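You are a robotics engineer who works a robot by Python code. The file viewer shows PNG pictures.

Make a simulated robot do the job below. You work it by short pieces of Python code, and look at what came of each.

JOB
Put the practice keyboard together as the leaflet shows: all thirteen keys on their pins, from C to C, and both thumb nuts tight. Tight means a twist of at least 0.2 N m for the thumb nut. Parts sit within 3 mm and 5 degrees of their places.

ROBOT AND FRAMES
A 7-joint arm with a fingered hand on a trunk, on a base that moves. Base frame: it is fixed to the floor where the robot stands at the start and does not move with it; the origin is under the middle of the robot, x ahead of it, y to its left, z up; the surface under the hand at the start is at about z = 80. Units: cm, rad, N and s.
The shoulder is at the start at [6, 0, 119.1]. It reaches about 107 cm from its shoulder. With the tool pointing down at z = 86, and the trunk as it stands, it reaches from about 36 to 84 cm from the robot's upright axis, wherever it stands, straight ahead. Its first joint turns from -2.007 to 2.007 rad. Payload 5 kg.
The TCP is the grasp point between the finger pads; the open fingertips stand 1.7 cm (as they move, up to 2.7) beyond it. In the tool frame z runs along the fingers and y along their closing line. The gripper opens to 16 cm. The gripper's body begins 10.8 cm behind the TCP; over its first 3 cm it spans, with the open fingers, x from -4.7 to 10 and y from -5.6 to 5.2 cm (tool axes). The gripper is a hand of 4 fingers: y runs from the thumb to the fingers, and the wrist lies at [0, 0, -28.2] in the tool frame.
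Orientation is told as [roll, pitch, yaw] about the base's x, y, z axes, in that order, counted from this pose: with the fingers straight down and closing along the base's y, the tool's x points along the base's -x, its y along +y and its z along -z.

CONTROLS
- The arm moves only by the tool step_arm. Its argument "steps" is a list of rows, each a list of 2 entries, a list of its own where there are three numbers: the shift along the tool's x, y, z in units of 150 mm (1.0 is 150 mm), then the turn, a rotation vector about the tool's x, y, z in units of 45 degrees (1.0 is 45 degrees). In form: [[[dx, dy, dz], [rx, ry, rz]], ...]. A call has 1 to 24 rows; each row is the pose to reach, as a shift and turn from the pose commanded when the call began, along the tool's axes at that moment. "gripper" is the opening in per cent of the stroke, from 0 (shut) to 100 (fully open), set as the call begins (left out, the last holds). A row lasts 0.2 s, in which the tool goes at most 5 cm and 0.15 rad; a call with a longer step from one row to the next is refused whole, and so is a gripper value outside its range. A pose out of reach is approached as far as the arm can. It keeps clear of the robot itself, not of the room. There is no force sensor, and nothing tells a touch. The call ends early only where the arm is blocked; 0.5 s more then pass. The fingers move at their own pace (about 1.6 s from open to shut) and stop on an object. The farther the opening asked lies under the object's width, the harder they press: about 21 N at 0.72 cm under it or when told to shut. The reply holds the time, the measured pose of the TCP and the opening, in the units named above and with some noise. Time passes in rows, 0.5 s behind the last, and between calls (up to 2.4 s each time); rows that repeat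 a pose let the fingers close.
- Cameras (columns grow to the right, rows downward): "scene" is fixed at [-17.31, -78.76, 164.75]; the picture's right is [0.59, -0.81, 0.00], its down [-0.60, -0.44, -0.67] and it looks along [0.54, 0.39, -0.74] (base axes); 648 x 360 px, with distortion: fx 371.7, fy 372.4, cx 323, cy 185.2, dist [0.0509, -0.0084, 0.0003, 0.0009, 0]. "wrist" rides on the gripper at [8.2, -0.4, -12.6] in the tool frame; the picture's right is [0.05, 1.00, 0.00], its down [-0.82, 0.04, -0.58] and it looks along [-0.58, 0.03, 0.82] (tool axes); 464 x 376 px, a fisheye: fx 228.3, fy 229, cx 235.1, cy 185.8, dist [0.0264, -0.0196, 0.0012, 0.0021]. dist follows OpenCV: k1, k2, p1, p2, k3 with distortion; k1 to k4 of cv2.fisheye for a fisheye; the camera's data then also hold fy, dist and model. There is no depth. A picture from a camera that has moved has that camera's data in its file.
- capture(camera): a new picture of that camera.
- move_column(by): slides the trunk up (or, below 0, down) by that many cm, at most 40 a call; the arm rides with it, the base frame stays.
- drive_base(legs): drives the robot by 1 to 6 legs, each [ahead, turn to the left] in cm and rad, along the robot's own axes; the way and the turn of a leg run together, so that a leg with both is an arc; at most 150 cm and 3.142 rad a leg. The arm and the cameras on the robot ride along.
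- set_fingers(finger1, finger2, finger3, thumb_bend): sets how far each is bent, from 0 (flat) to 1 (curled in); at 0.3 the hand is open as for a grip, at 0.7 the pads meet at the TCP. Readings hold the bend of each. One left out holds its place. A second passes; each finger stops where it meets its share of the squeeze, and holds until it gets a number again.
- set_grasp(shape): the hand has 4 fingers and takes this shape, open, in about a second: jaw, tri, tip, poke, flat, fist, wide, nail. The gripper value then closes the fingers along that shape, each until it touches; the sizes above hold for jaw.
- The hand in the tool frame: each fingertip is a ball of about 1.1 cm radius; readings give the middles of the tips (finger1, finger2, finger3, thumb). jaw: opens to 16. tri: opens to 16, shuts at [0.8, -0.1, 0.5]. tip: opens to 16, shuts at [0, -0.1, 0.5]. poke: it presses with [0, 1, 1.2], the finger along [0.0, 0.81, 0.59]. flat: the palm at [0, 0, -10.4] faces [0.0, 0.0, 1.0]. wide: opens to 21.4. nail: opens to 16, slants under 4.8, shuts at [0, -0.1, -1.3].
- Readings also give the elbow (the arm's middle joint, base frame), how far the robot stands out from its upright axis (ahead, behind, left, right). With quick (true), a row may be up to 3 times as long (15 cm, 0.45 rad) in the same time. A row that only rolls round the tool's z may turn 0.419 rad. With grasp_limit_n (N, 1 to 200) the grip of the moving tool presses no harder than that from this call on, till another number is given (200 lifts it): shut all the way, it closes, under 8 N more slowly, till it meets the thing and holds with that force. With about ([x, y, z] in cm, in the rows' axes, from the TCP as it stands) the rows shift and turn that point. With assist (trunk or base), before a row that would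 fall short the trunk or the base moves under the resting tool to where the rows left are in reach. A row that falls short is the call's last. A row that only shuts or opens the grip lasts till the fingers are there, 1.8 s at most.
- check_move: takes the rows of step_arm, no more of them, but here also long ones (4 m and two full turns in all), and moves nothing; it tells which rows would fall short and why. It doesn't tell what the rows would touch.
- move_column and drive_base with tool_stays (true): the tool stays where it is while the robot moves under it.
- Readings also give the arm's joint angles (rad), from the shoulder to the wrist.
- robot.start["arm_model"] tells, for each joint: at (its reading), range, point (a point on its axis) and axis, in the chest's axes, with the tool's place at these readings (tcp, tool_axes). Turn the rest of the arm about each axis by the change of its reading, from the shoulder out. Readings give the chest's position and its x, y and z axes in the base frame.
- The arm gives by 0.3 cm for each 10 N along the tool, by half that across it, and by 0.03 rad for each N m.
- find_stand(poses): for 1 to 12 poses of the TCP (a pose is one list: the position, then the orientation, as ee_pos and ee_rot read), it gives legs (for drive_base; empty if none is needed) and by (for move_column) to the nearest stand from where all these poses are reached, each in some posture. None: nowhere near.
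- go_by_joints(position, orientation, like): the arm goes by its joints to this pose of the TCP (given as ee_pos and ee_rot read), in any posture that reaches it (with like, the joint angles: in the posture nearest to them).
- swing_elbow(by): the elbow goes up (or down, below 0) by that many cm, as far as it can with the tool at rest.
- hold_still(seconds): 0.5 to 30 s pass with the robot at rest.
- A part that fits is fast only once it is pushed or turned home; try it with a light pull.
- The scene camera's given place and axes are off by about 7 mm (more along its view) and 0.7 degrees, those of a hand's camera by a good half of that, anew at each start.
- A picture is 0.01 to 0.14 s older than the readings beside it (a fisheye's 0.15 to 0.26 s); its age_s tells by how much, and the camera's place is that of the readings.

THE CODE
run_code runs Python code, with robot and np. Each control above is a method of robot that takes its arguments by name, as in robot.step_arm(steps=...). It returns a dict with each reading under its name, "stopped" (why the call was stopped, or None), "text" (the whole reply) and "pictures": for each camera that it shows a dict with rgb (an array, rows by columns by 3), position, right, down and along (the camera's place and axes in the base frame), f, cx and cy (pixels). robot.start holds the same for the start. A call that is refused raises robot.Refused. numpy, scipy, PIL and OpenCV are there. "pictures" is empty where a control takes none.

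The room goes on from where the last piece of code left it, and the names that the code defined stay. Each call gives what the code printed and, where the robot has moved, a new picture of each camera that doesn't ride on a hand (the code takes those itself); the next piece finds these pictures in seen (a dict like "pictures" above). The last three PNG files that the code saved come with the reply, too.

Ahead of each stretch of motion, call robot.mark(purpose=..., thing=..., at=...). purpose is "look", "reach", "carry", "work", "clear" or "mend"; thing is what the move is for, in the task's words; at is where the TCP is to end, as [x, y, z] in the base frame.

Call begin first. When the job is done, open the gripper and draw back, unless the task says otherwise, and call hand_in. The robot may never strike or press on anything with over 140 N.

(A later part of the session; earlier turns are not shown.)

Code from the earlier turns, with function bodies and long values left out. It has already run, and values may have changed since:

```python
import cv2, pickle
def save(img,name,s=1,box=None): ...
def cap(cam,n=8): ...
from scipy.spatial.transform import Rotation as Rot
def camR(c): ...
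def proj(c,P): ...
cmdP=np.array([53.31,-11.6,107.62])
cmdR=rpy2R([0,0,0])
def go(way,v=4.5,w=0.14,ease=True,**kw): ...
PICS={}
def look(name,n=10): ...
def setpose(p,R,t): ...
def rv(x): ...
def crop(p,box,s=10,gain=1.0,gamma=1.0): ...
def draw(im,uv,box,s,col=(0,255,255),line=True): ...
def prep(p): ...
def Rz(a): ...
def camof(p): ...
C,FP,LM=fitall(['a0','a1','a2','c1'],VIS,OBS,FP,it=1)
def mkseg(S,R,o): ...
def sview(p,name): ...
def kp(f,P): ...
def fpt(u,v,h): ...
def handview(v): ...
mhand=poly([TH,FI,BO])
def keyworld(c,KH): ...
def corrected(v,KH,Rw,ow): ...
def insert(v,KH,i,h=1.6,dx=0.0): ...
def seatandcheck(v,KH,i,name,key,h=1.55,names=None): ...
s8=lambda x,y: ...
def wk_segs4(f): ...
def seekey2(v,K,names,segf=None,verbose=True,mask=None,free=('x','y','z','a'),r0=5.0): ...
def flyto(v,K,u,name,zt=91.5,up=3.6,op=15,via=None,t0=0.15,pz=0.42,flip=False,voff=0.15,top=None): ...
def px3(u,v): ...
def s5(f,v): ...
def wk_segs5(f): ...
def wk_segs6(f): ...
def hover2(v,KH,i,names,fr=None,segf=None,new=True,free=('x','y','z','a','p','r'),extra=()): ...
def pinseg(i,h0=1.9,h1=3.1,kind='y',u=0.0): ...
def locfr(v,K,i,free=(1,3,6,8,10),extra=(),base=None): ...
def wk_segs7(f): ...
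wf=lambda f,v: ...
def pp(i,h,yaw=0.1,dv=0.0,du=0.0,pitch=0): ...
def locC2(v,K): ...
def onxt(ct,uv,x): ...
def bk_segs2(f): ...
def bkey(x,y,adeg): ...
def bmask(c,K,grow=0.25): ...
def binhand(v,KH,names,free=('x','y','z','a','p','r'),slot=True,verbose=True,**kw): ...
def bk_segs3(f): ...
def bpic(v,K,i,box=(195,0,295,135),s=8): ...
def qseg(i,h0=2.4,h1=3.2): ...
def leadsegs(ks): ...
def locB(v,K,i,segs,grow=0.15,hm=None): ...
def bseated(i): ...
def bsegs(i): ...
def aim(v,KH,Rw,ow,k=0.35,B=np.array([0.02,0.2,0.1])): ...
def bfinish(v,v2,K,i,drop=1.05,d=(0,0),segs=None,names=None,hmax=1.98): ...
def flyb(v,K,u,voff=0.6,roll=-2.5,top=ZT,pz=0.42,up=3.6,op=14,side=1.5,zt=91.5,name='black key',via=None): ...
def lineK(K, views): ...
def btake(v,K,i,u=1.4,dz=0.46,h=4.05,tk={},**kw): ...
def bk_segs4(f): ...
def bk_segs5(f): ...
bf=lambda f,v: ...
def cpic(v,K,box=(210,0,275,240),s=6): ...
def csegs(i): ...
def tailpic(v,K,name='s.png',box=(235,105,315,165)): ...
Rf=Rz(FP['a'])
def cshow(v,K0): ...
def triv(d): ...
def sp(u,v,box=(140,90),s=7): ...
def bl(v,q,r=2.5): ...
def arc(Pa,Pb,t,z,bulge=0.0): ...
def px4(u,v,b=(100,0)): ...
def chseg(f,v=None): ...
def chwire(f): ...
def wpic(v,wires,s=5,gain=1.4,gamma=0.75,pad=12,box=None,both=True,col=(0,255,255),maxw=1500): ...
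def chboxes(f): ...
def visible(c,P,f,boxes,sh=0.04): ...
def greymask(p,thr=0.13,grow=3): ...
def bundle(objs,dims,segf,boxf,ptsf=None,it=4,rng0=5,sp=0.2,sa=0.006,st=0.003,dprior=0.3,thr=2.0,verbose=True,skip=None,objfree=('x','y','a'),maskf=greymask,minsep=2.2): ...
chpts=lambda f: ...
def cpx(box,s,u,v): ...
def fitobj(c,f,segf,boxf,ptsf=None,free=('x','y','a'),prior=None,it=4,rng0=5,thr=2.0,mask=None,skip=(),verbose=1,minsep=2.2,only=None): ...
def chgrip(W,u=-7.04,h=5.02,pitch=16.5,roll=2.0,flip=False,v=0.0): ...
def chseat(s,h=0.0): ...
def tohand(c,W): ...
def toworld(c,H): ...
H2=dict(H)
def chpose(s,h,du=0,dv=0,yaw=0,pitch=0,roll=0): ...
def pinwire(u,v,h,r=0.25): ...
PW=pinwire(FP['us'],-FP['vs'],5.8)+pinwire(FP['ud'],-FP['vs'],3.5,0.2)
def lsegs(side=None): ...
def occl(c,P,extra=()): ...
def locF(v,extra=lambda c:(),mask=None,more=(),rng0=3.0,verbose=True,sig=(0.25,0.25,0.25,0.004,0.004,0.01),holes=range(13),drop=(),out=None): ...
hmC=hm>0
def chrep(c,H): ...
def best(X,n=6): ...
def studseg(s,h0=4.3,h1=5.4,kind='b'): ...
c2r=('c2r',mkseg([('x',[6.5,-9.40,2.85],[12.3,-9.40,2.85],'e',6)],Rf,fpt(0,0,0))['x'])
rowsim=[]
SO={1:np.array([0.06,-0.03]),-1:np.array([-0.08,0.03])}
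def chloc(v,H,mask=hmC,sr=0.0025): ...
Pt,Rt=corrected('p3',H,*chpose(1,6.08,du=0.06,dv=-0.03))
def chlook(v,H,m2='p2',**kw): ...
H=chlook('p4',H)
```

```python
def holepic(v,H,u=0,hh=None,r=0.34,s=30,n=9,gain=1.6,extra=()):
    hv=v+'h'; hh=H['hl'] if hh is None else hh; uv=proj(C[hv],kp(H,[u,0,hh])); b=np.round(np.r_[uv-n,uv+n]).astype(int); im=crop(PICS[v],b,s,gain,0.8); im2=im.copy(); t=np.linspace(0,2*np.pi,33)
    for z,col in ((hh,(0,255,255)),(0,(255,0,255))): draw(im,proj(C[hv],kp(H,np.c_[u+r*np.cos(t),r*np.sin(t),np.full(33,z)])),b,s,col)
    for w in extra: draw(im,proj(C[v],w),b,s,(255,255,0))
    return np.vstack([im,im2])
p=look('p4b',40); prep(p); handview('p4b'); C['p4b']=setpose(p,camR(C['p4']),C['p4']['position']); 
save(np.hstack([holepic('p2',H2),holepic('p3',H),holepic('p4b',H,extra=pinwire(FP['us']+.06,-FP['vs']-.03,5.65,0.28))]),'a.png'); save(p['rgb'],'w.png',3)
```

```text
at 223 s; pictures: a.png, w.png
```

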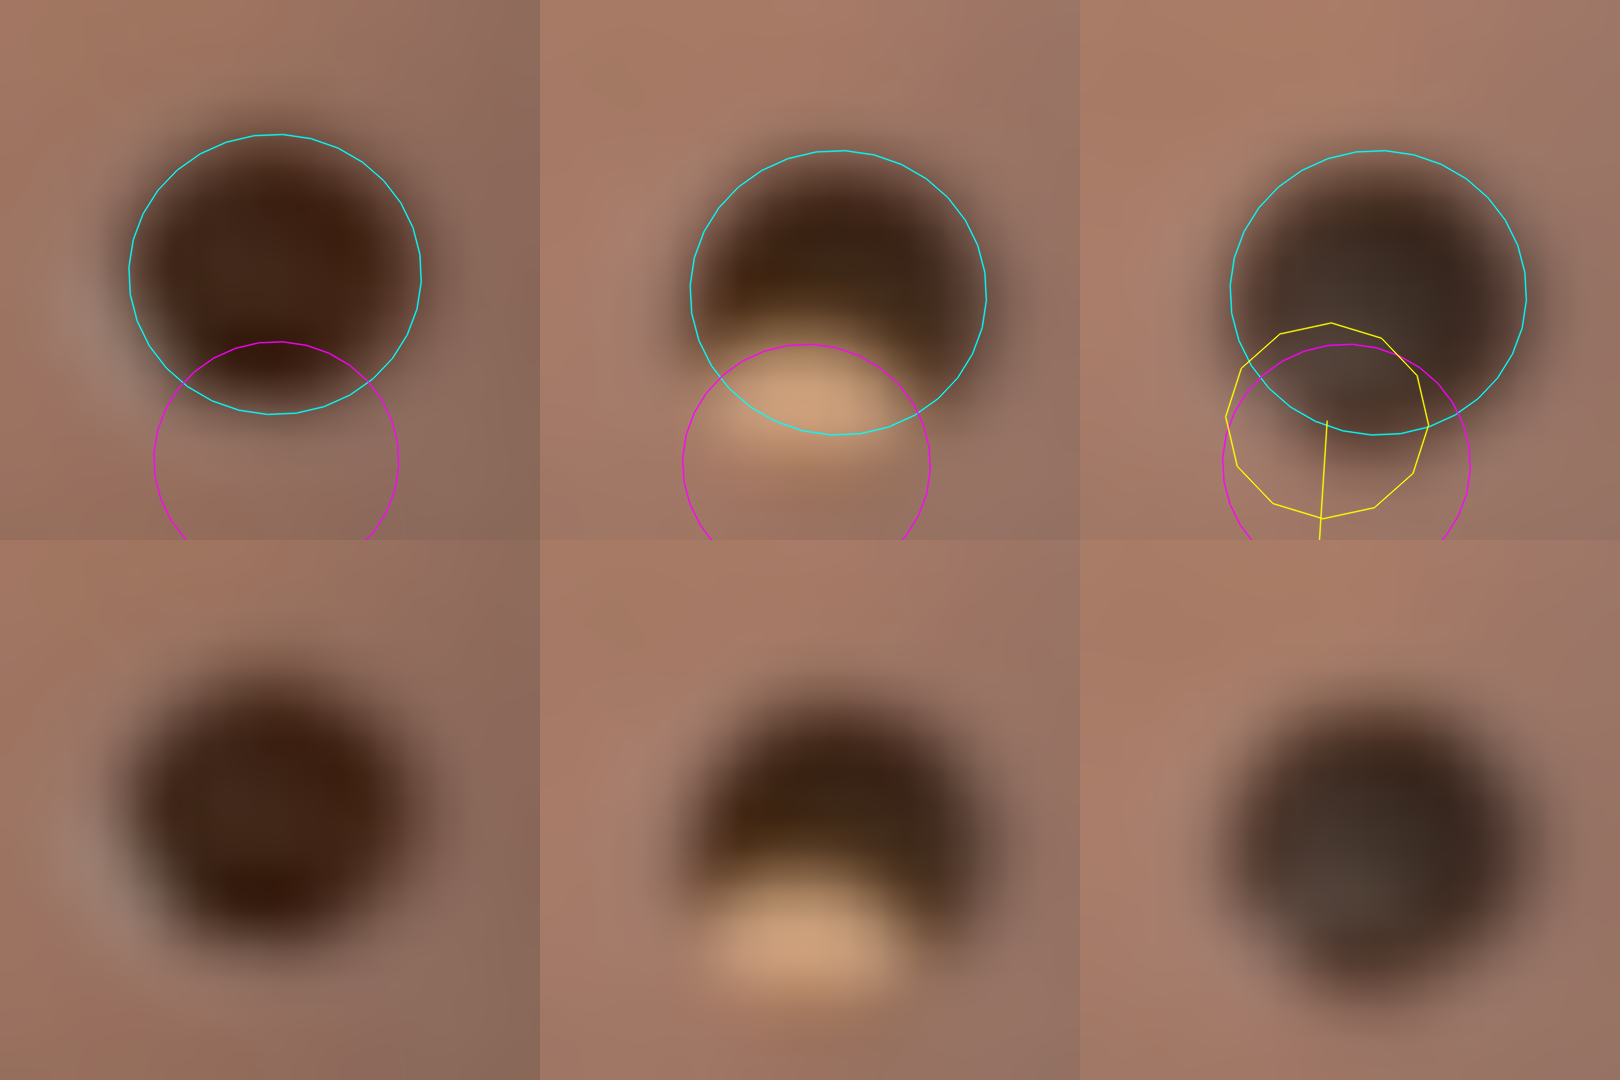

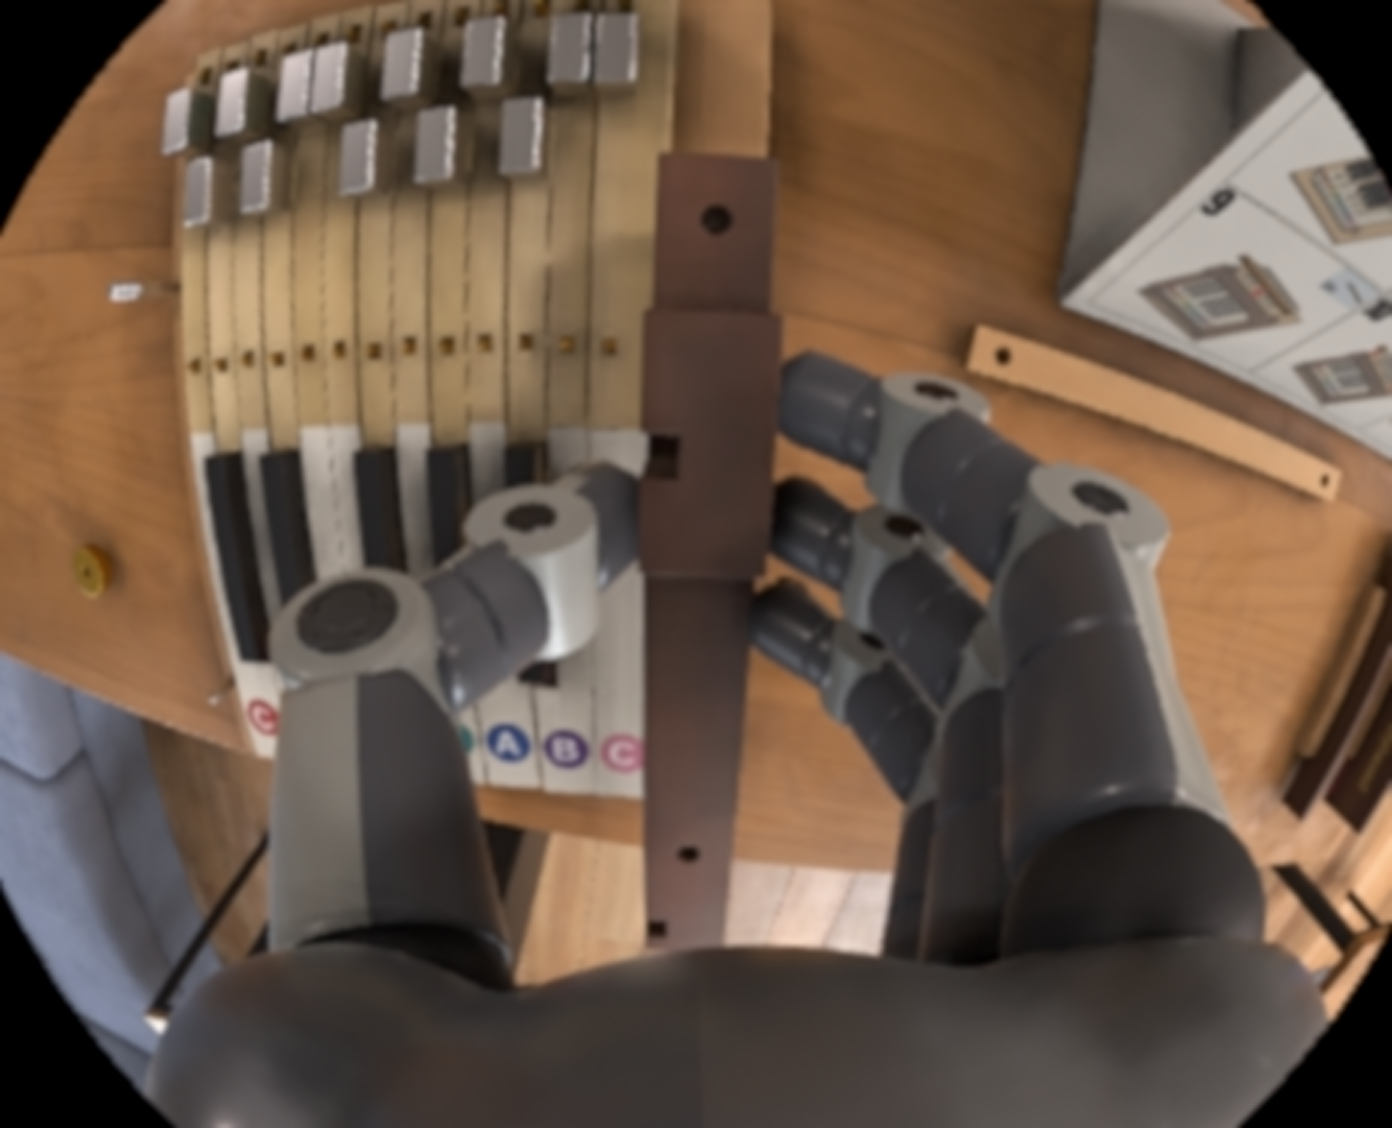

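```python
Pt=cmdP+Rf@[0.09,0.035,-0.08]
go([(Pt,cmdR),(Pt+[0,0,-0.9],cmdR)],v=[0.1,0.25],ease=False)
H=chlook('p5',H); save(np.hstack([holepic('p4b',H),holepic('p5',H,extra=pinwire(FP['us']+.06,-FP['vs']-.03,5.65,0.28))]),'b.png')
```

```text
t 224.6 pos [41.76, -27.44, 91.35] rot [ -0.34  16.04 179.91] open 2.41 stop None | err [ 0.02 -0.03  0.1 ] [-0.   -0.11 -0.17] q [0.126, 0.546, -0.724, 2.297, 1.103, 0.661, -0.492]
58 rms 0.49 [[-0.07, -0.11]] 
x=5.442(0.028) y=-0.031(0.038) z=-6.681(0.041) a=0.356(0.075) p=15.882(0.161) r=-0.042(0.447)
 bRb -0.00/0.09(6) bLm -0.34/0.29(10) bBr - g5 0.42/0.06(5) g6 0.19/0.12(5) g7 0.13/0.03(5) g8 0.11/0.11(4) g9 -0.05/0.08(5) g10 -0.36/0.19(5) g11 -0.05/0.17(5)
pts [[0.77, 0.07], [0.68, -1.15], [0.32, 0.39], [0.11, 0.31], [0.2, 0.62], [-0.52, 0.67], [-1.08, -0.63], [-1.15, -2.12]]
p5 true-cmd [-0.127  0.072 -0.164] [ 0.96 -0.02 -0.34] true-read [-0.097  0.077 -0.245] [ 0.96  0.08 -0.17] sd [0.047 0.025 0.066] [0.15 0.15 0.15]
back hole-stud [-0.037 -0.101  4.632] front hole-dowel [-0.052  0.036  4.606] rpy [ 1.15 -0.09 -0.44]
at 225 s; pictures: scene, a.png, s.png, b.png
```

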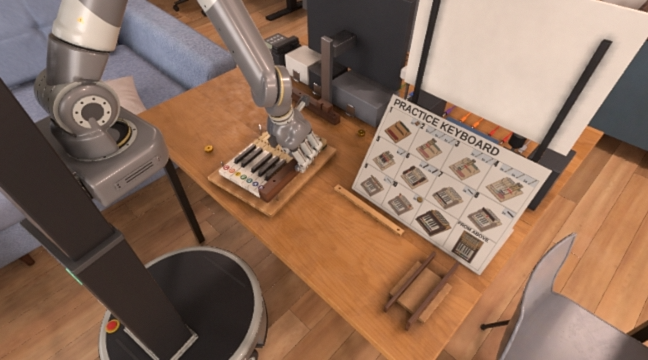

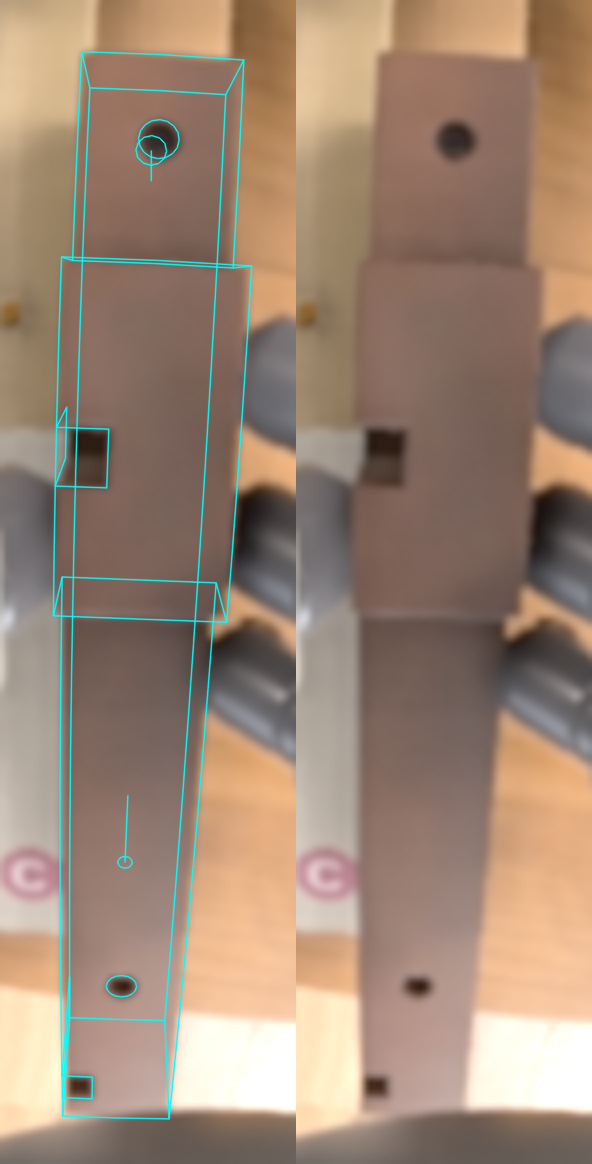

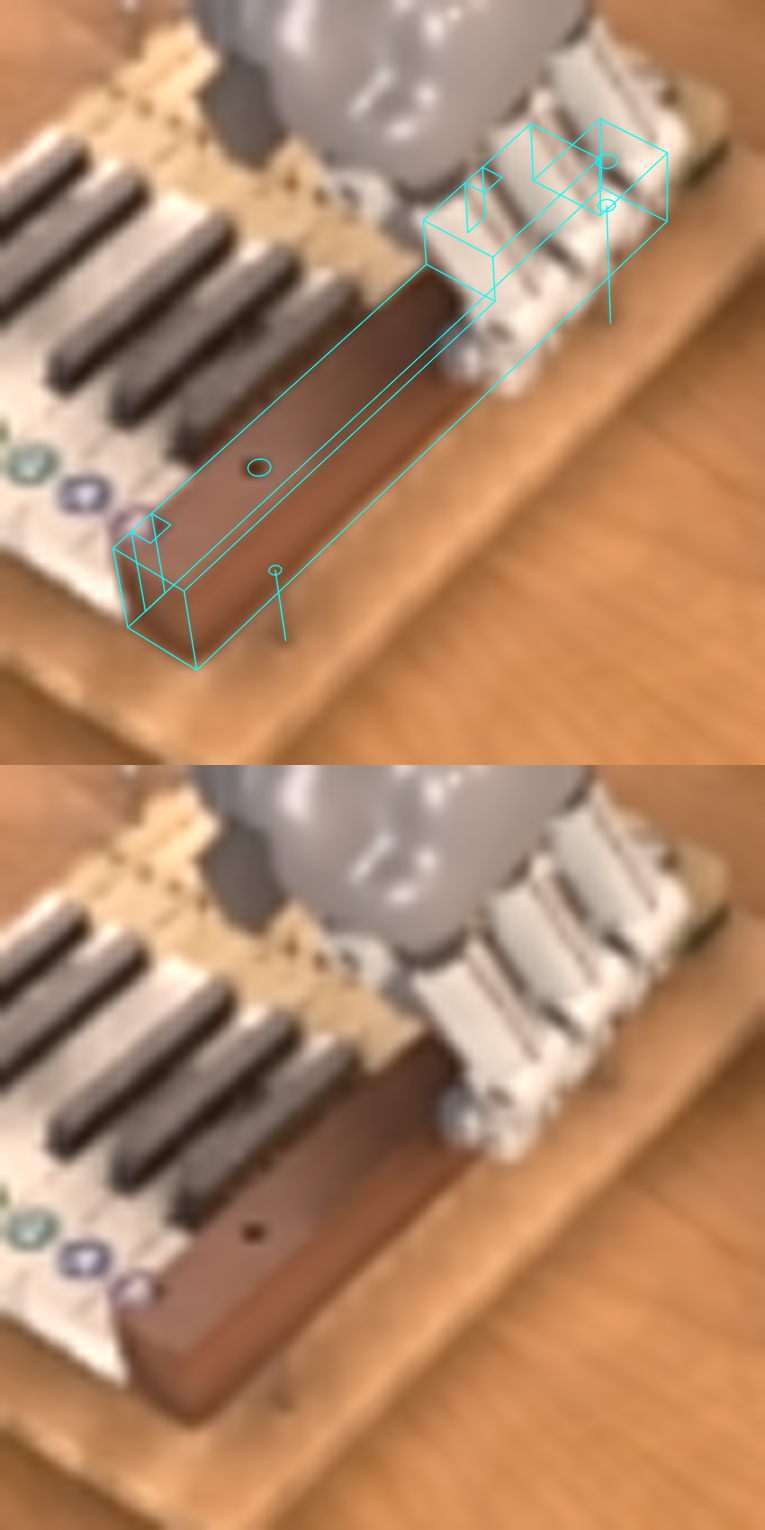

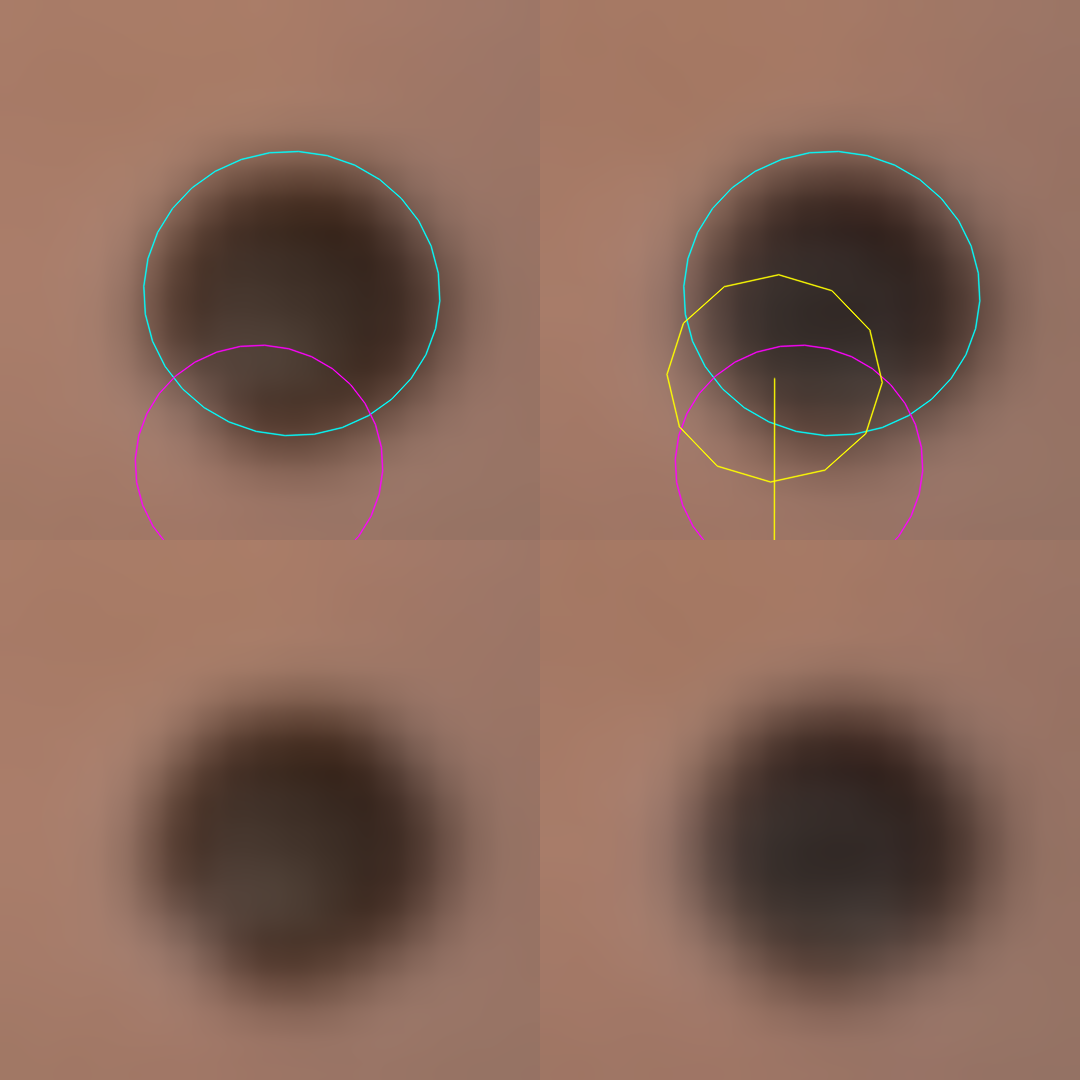

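```python
def about(P,R,c,Rr): return c+Rr@(P-c),Rr@R
Rw,ow=keyworld(dict(tP=cmdP,tR=cmdR),H)
P1,R1=about(cmdP,cmdR,ow,Rz(np.radians(0.25)))
go([(P1+[0,0,-0.7],R1),(P1+[0,0,-2.5],R1)],v=[0.45,0.45],ease=False)
def chloc(v,H,mask=hmC):
    s=H['s']; far=['g0','g1','g2','g3','g4','bLb','bLm','bLf','bBl'] if s>0 else ['g7','g8','g9','g10','g11','bRb','bRm','bRf','bBr']
    c=locF(v,extra=lambda c:[(toworld(c,H),chboxes(H))],mask=mask,drop=['bF']+far,holes=range(5,13) if s>0 else range(8),sig=(0.25,0.25,0.15,0.001,0.002,0.01)); return chrep(c,H)
H=chlook('p6',H)
```

```text
t 226.1 pos [41.69, -27.47, 88.84] rot [  -0.29   16.1  -179.68] open 2.36 stop None | err [-0.05 -0.03  0.09] [-0.05 -0.17 -0.02] q [0.176, 0.604, -0.665, 2.292, 1.215, 0.646, -0.597]
57 rms 0.50 [[-0.16, -0.46]] 
x=5.470(0.029) y=0.011(0.039) z=-6.682(0.042) a=0.368(0.077) p=15.566(0.155) r=0.579(0.517)
 bRb -0.08/0.21(5) bBr - g5 -0.02/0.05(5) g6 -0.09/0.11(5) g7 -0.02/0.05(5) g8 -0.02/0.18(5) g9 0.08/0.04(5) g10 -0.05/0.12(5) g11 0.15/0.16(5)
pts [[0.39, 0.56], [0.19, -0.77], [0.19, 0.7], [0.1, 0.2], [0.22, 1.01], [-0.54, -0.8], [-1.01, -1.71]]
p6 true-cmd [-0.034  0.21   0.079] [-0.05 -0.14  0.01] true-read [-0.083  0.206  0.004] [0.01 0.03 0.04] sd [0.042 0.021 0.038] [0.06 0.12 0.12]
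back hole-stud [0.093 0.035 2.395] front hole-dowel [ 0.078 -0.018  2.239] rpy [ 0.76 -0.5   0.18]
at 226 s; pictures: scene, a.png, s.png
```

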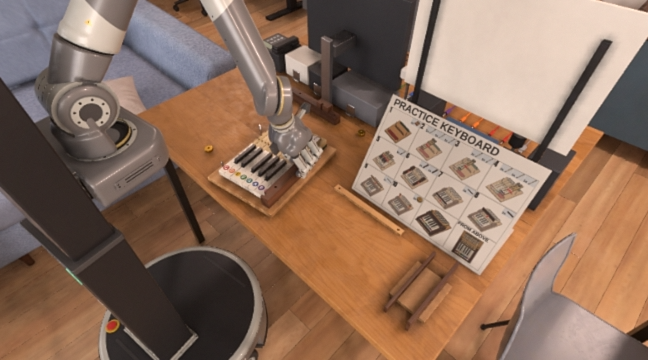

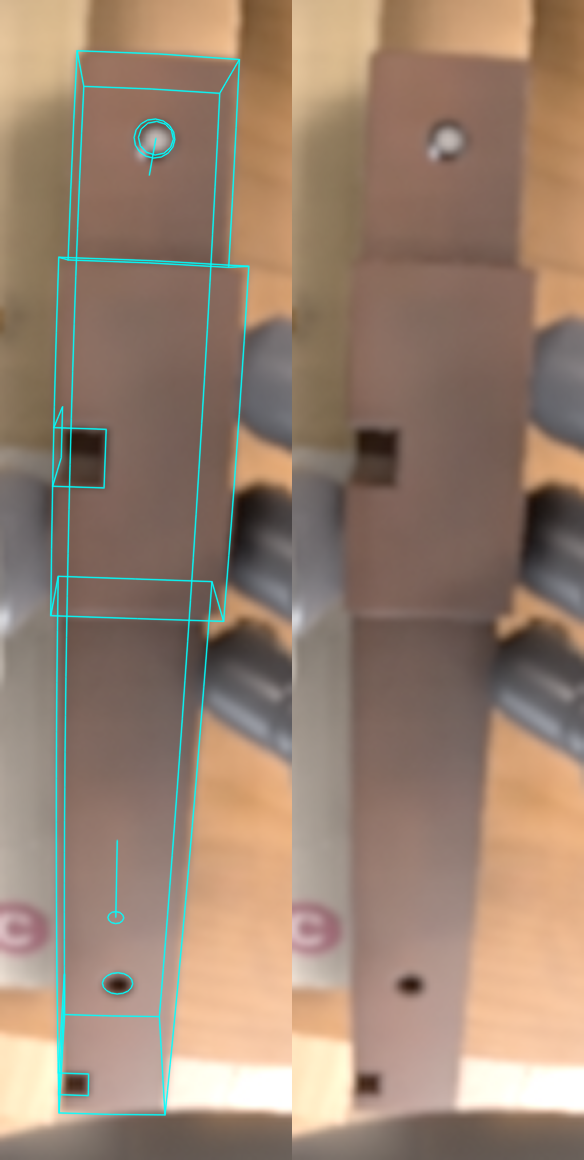

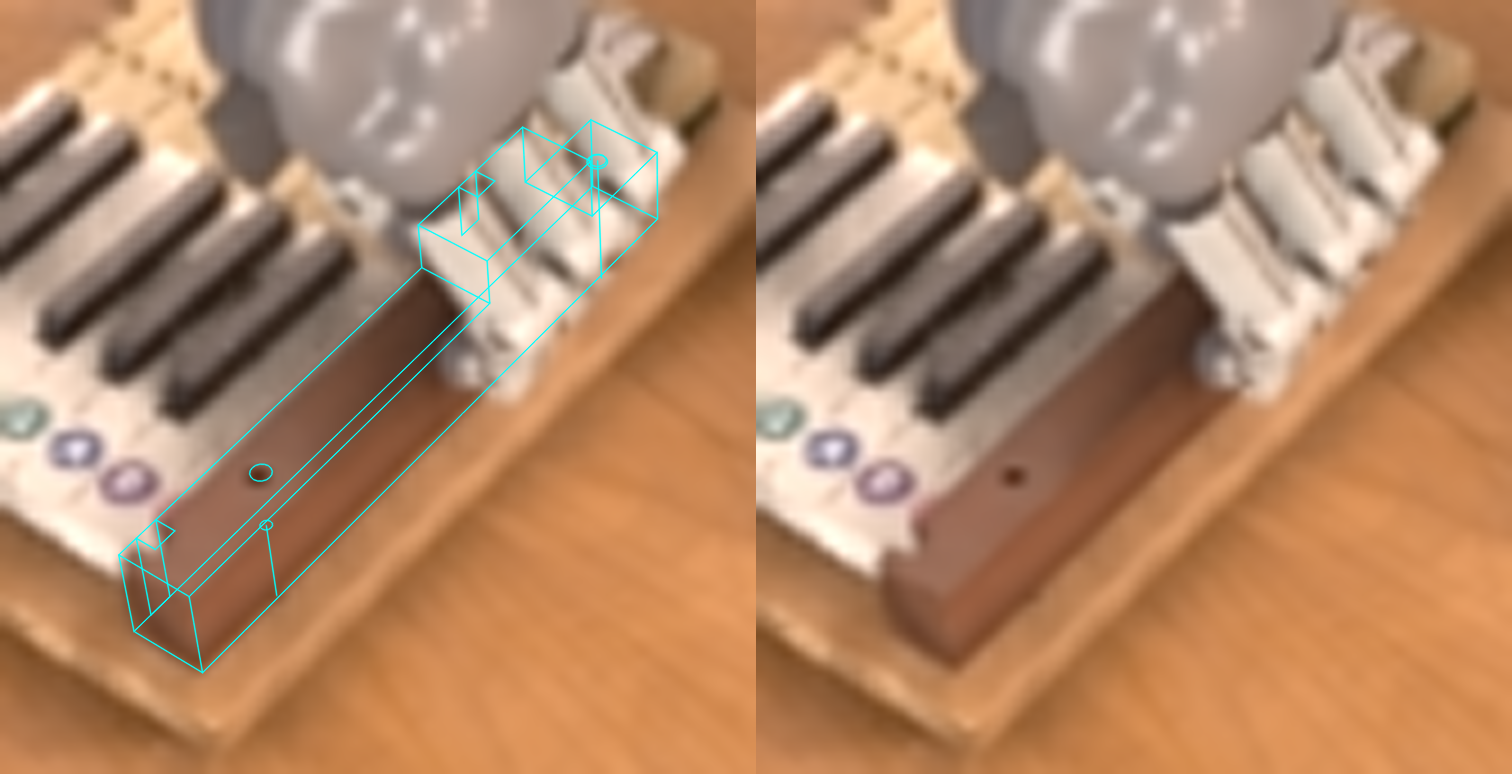

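```python
P1,R1=about(cmdP,cmdR,keyworld(dict(tP=cmdP,tR=cmdR),H)[1],Rf@rv([np.radians(-0.3),np.radians(0.3),0])@Rf.T)
go([(P1+[-0.03,0,-2.4],R1)],v=0.6)
H=chlook('p7',H)
```

```text
t 227.6 pos [41.68, -27.43, 86.75] rot [-6.0000e-02  1.5760e+01 -1.7974e+02] open 2.36 stop None | err [-0.05 -0.02  0.36] [ 0.03 -0.12 -0.14] q [0.202, 0.658, -0.627, 2.283, 1.3, 0.63, -0.66]
58 rms 0.52 [[-0.82, -0.31]] 
x=5.411(0.036) y=0.059(0.033) z=-6.712(0.048) a=0.282(0.071) p=15.982(0.185) r=1.003(0.461)
 bRb -0.13/0.13(5) bBr - g5 -0.05/0.03(5) g6 -0.10/0.08(5) g7 -0.03/0.09(5) g8 0.04/0.11(5) g9 0.06/0.07(5) g10 -0.04/0.03(5) g11 0.17/0.13(5)
pts [[0.43, -0.05], [0.16, -1.49], [0.33, 0.17], [-0.03, 0.09], [0.36, 0.6], [-0.15, 0.63], [-0.31, -1.35]]
p7 true-cmd [-0.119  0.229  0.144] [ 0.04 -0.08 -0.06] true-read [-0.064  0.229 -0.232] [0.02 0.04 0.08] sd [0.032 0.019 0.032] [0.06 0.12 0.11]
back hole-stud [-0.075  0.103  0.008] front hole-dowel [-0.09   0.097  0.092] rpy [1.   0.27 0.02]
at 228 s; pictures: scene, a.png, s.png
```

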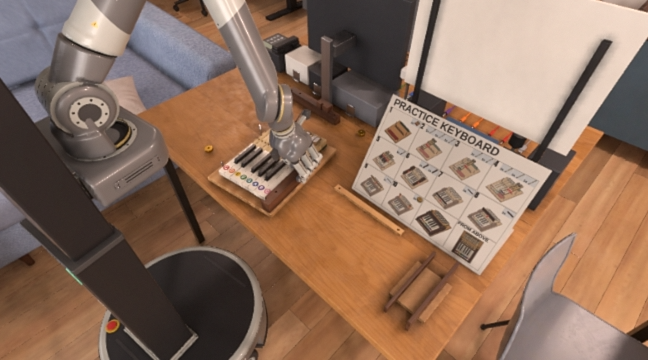

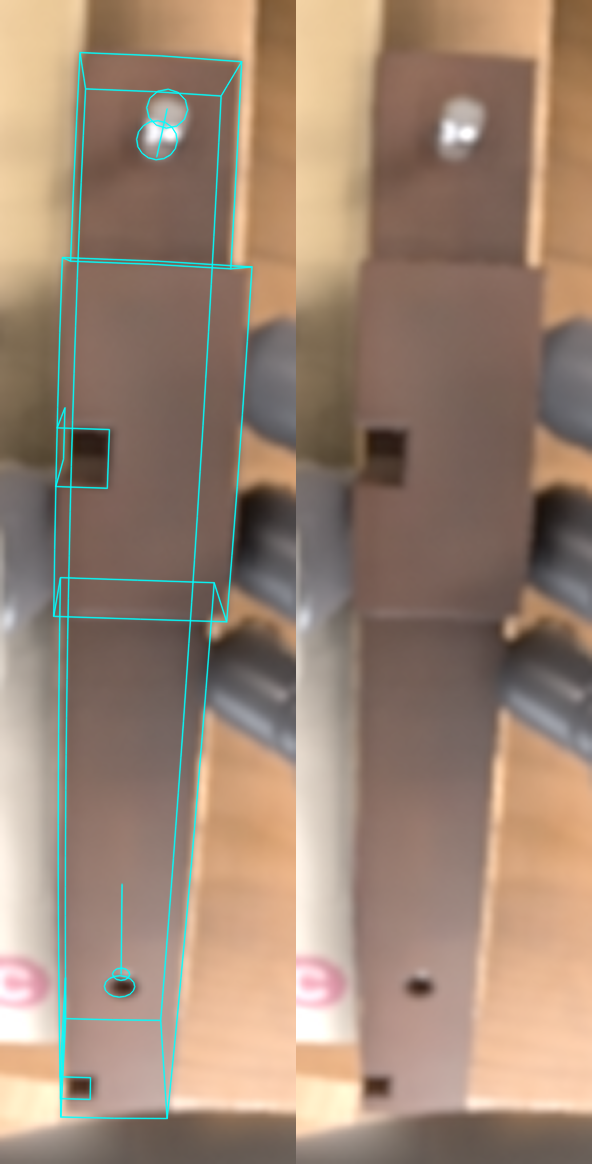

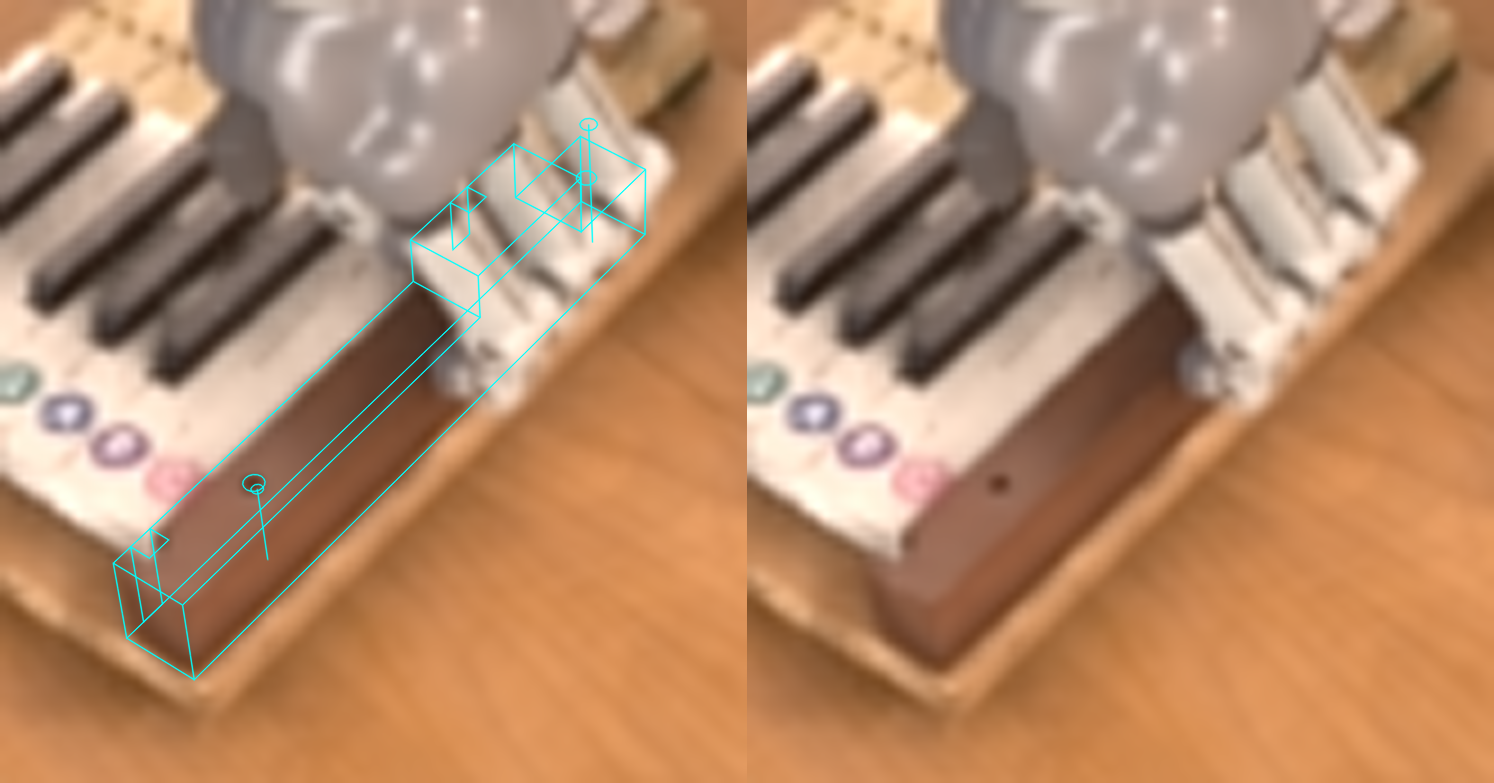

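```python
HR=dict(H); X=np.array([29,-73,83.])
L=[]
for v,p in PICS.items():
    if 'cP' not in p: continue
    c=C.get(v) or camof(p); uv=proj(c,X); d=X-c['position']
    if d@c['along']>0 and 5<uv[0]<460 and 5<uv[1]<310 and np.hypot(uv[0]-235,uv[1]-186)<250: L.append((round(np.linalg.norm(d)),v,np.round(uv).tolist(),np.round(c['position']).tolist()))
print(sorted(L)[:20])
ps=cap('scene',40); sview(ps,'S16'); save(crop(ps,(375,240,470,340),13,1.25,0.85),'s.png')
save(crop(PICS['g1'],(0,0,464,320),3,1.2,0.85),'a.png'); save(crop(PICS['l1'],(0,0,464,320),3,1.2,0.85),'b.png')
```

```text
[(35, 'l1', [316.0, 292.0], [20.0, -43.0, 98.0]), (54, 'k2', [432.0, 291.0], [68.0, -37.0, 95.0]), (55, 'p3', [457.0, 239.0], [46.0, -27.0, 108.0]), (56, 'k1', [425.0, 274.0], [68.0, -37.0, 98.0]), (58, 'j6', [457.0, 230.0], [51.0, -24.0, 104.0]), (60, 'i5', [455.0, 217.0], [51.0, -21.0, 104.0]), (62, 'k3', [450.0, 231.0], [55.0, -20.0, 102.0]), (62, 'k4', [456.0, 232.0], [55.0, -20.0, 101.0]), (62, 'k5', [458.0, 236.0], [55.0, -20.0, 100.0]), (63, 'k7', [448.0, 225.0], [55.0, -20.0, 104.0]), (64, 'l3', [460.0, 232.0], [55.0, -17.0, 101.0]), (65, 'h3', [454.0, 251.0], [60.0, -19.0, 101.0]), (65, 'h4', [453.0, 254.0], [60.0, -18.0, 99.0]), (65, 'l8', [456.0, 225.0], [56.0, -17.0, 103.0]), (67, 'g3', [459.0, 248.0], [60.0, -16.0, 100.0]), (67, 'h5', [445.0, 241.0], [60.0, -18.0, 103.0]), (68, 'm7', [459.0, 225.0], [55.0, -14.0, 104.0]), (69, 'g5', [453.0, 239.0], [60.0, -16.0, 104.0]), (70, 'a2', [445.0, 252.0], [62.0, -16.0, 106.0]), (71, 'f5', [457.0, 242.0], [60.0, -13.0, 103.0])]
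at 228 s; pictures: s.png, a.png, b.png
```

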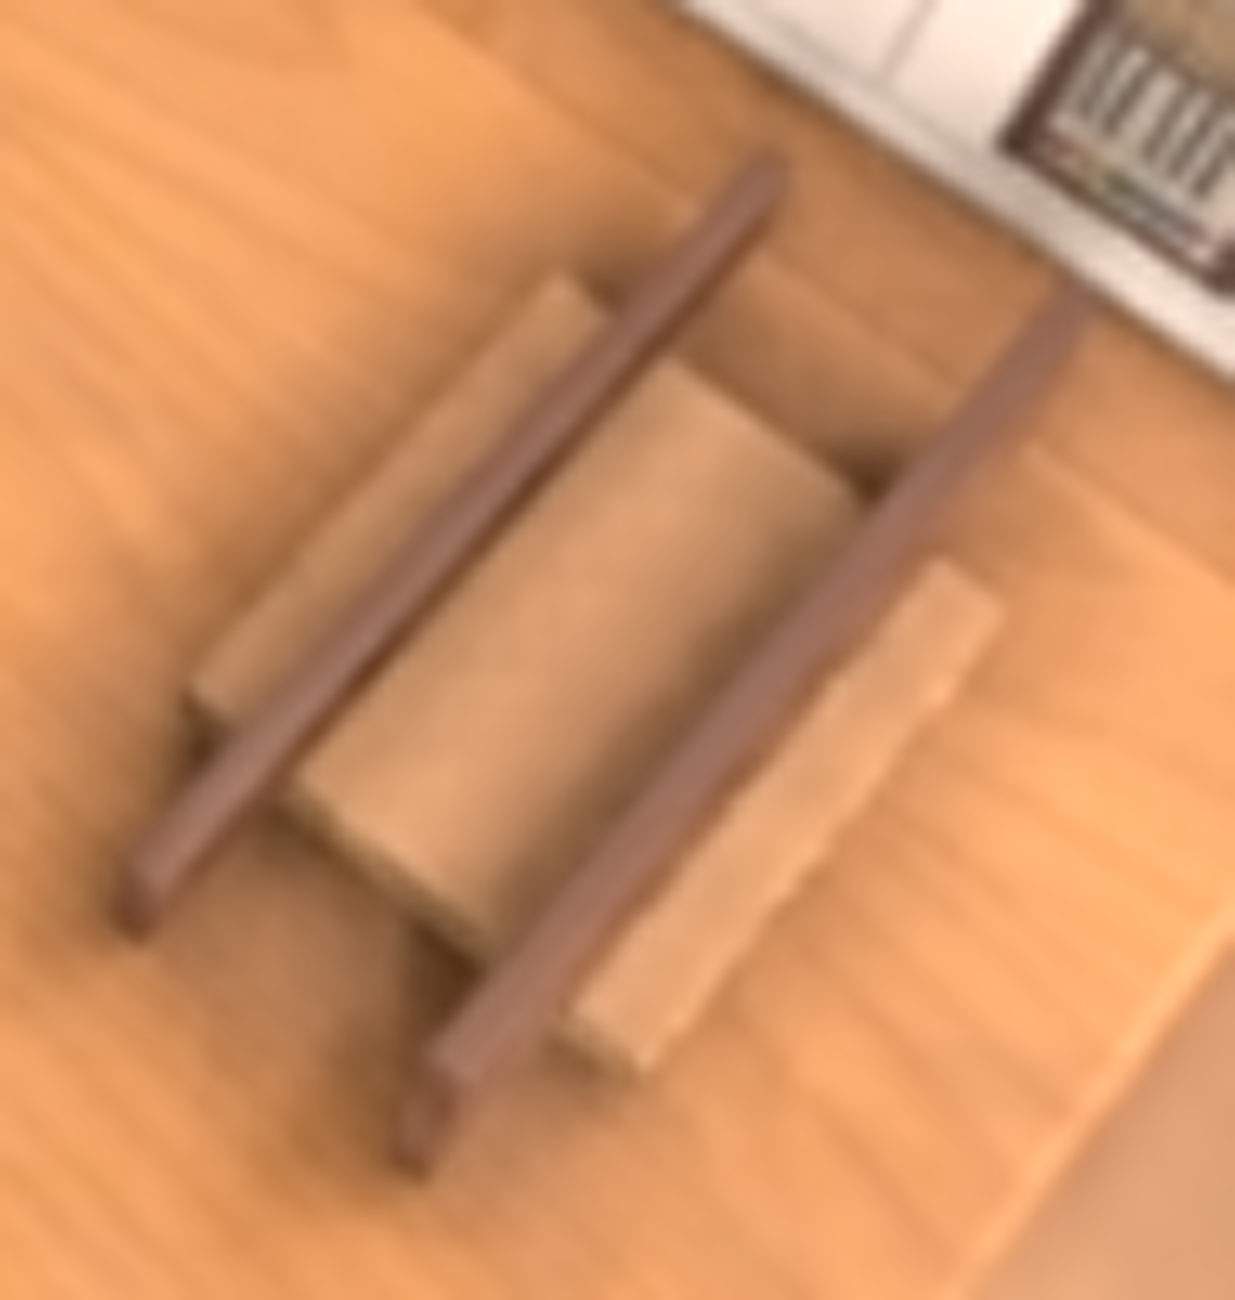

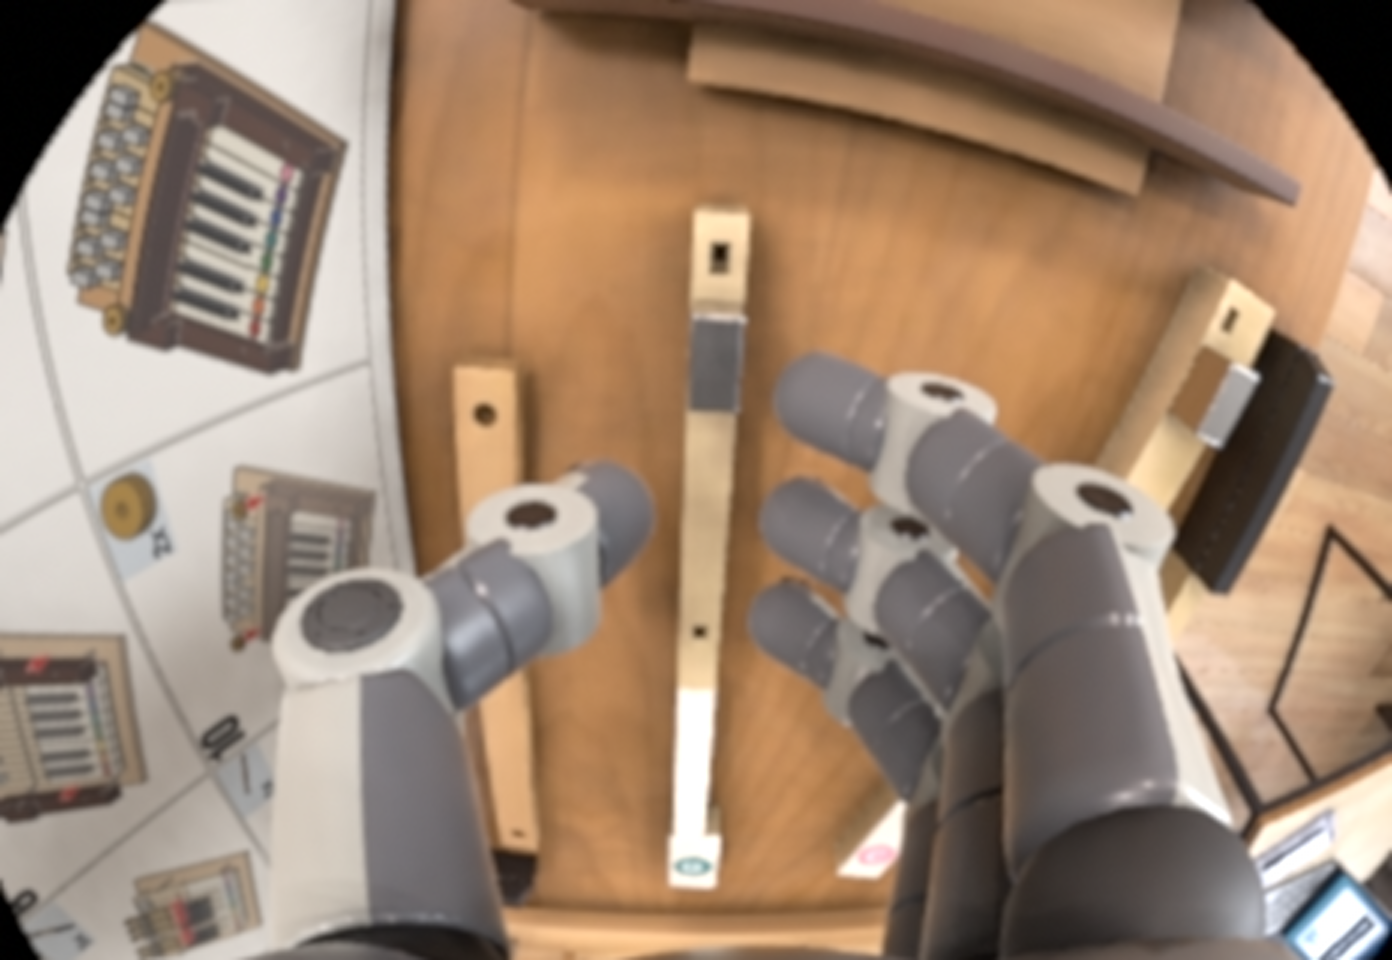

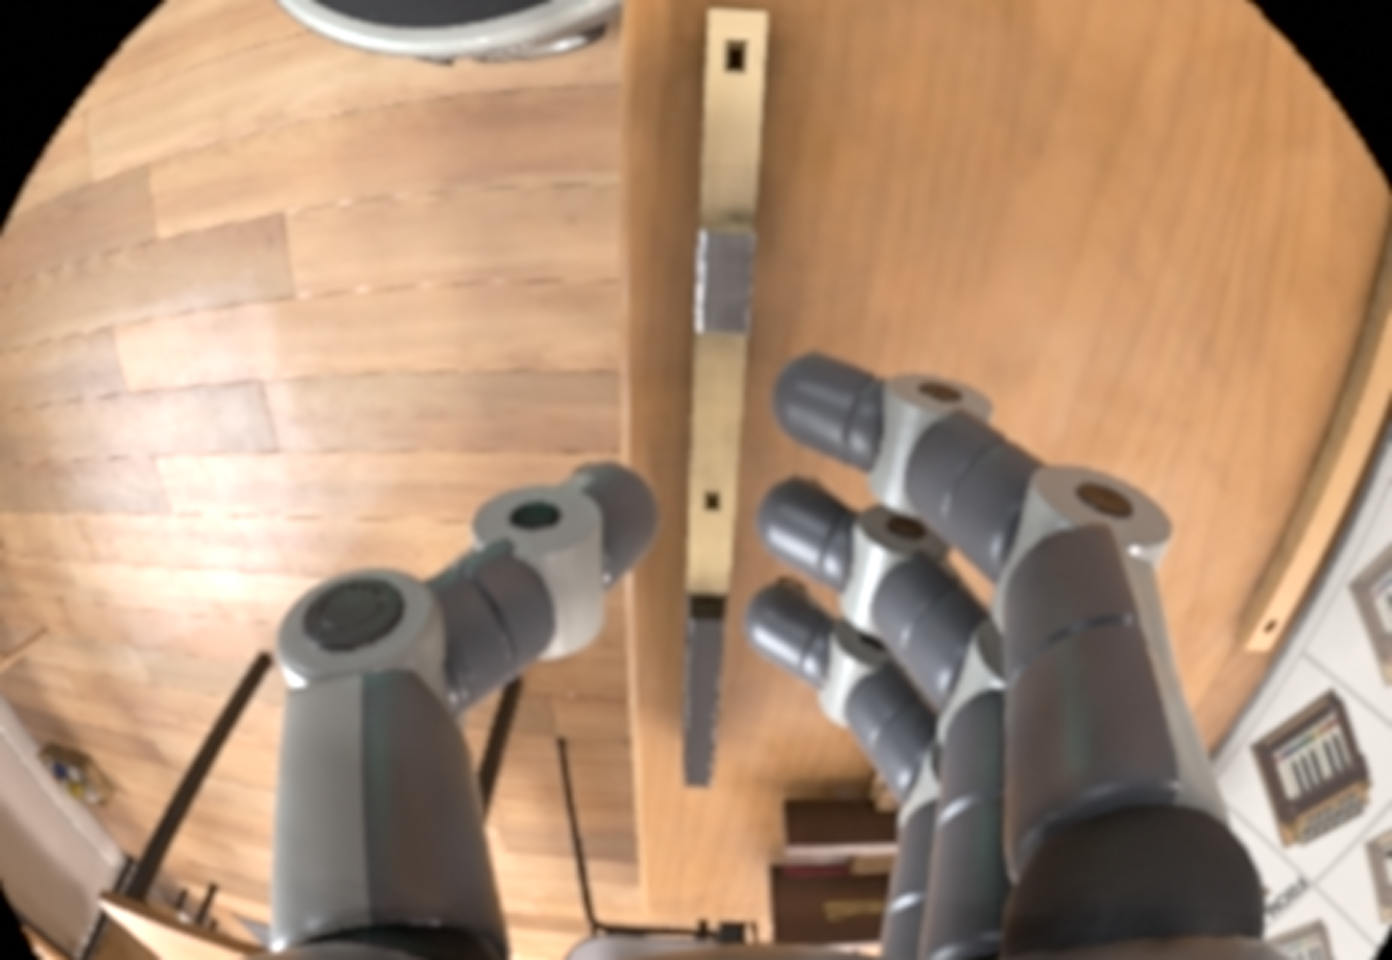

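```python
LBL=np.array([48.6,-42.3,79.7]); LTL=np.array([63.2,-44.3,105.8]); LBR=np.array([42.6,-83.8,79.7])
def leaf(v,a0,a1,b0,b1,s=40,gain=1.1):
    c=C.get(v) or camof(PICS[v]); ex=(LBR-LBL); Lx=np.linalg.norm(ex); ex=ex/Lx; ey=LTL-LBL; Ly=np.linalg.norm(ey); ey=ey/Ly
    A,B=np.meshgrid(np.arange(a0,a1,1/s),np.arange(b1,b0,-1/s)); uv=proj(c,LBL+A[...,None]*ex+B[...,None]*ey).astype(np.float32)
    return np.clip(255*(np.clip(cv2.remap(c['rgb'].astype(np.float32),uv[...,0],uv[...,1],cv2.INTER_CUBIC)*gain,0,255)/255)**0.8,0,255).astype(np.uint8)
for nm,(a,b) in dict(s7=(26,13.5),s8=(36,13.5),s9=(6,5),s10=(16,5),fin=(26,5),top=(36,5)).items():
    X=LBL+a*(LBR-LBL)/41.9+b*(LTL-LBL)/30; L=[]
    for v,p in PICS.items():
        if 'cP' not in p: continue
        c=C.get(v) or camof(p); uv=proj(c,X); d=X-c['position']
        if d@c['along']>0 and 5<uv[0]<460 and 5<uv[1]<310 and np.hypot(uv[0]-235,uv[1]-186)<250 and not hmC[int(uv[1]),int(uv[0])]: L.append((round(np.linalg.norm(d)),v,np.round(uv).tolist()))
    print(nm,sorted(L)[:5])
save(leaf('g1',20,32,0,9.5,100),'a.png'); save(leaf('S16',20,42,0,19,60),'s.png'); save(leaf('g2',10,32,0,10,70),'b.png')
```

```text
s7 []
s8 []
s9 [(28, 'p7', [447.0, 103.0]), (29, 'p6', [432.0, 103.0]), (30, 'j3', [459.0, 116.0]), (30, 'j4', [460.0, 122.0]), (31, 'p4', [415.0, 99.0])]
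s10 [(19, 'g2', [76.0, 208.0]), (21, 'g1', [95.0, 182.0]), (30, 'j1', [6.0, 168.0]), (30, 'k2', [433.0, 248.0]), (32, 'k1', [420.0, 223.0])]
fin [(15, 'g2', [45.0, 74.0]), (18, 'g1', [78.0, 62.0]), (39, 'l2', [442.0, 278.0]), (40, 'l1', [431.0, 257.0]), (41, 'k1', [458.0, 218.0])]
top []
at 228 s; pictures: a.png, s.png, b.png
```

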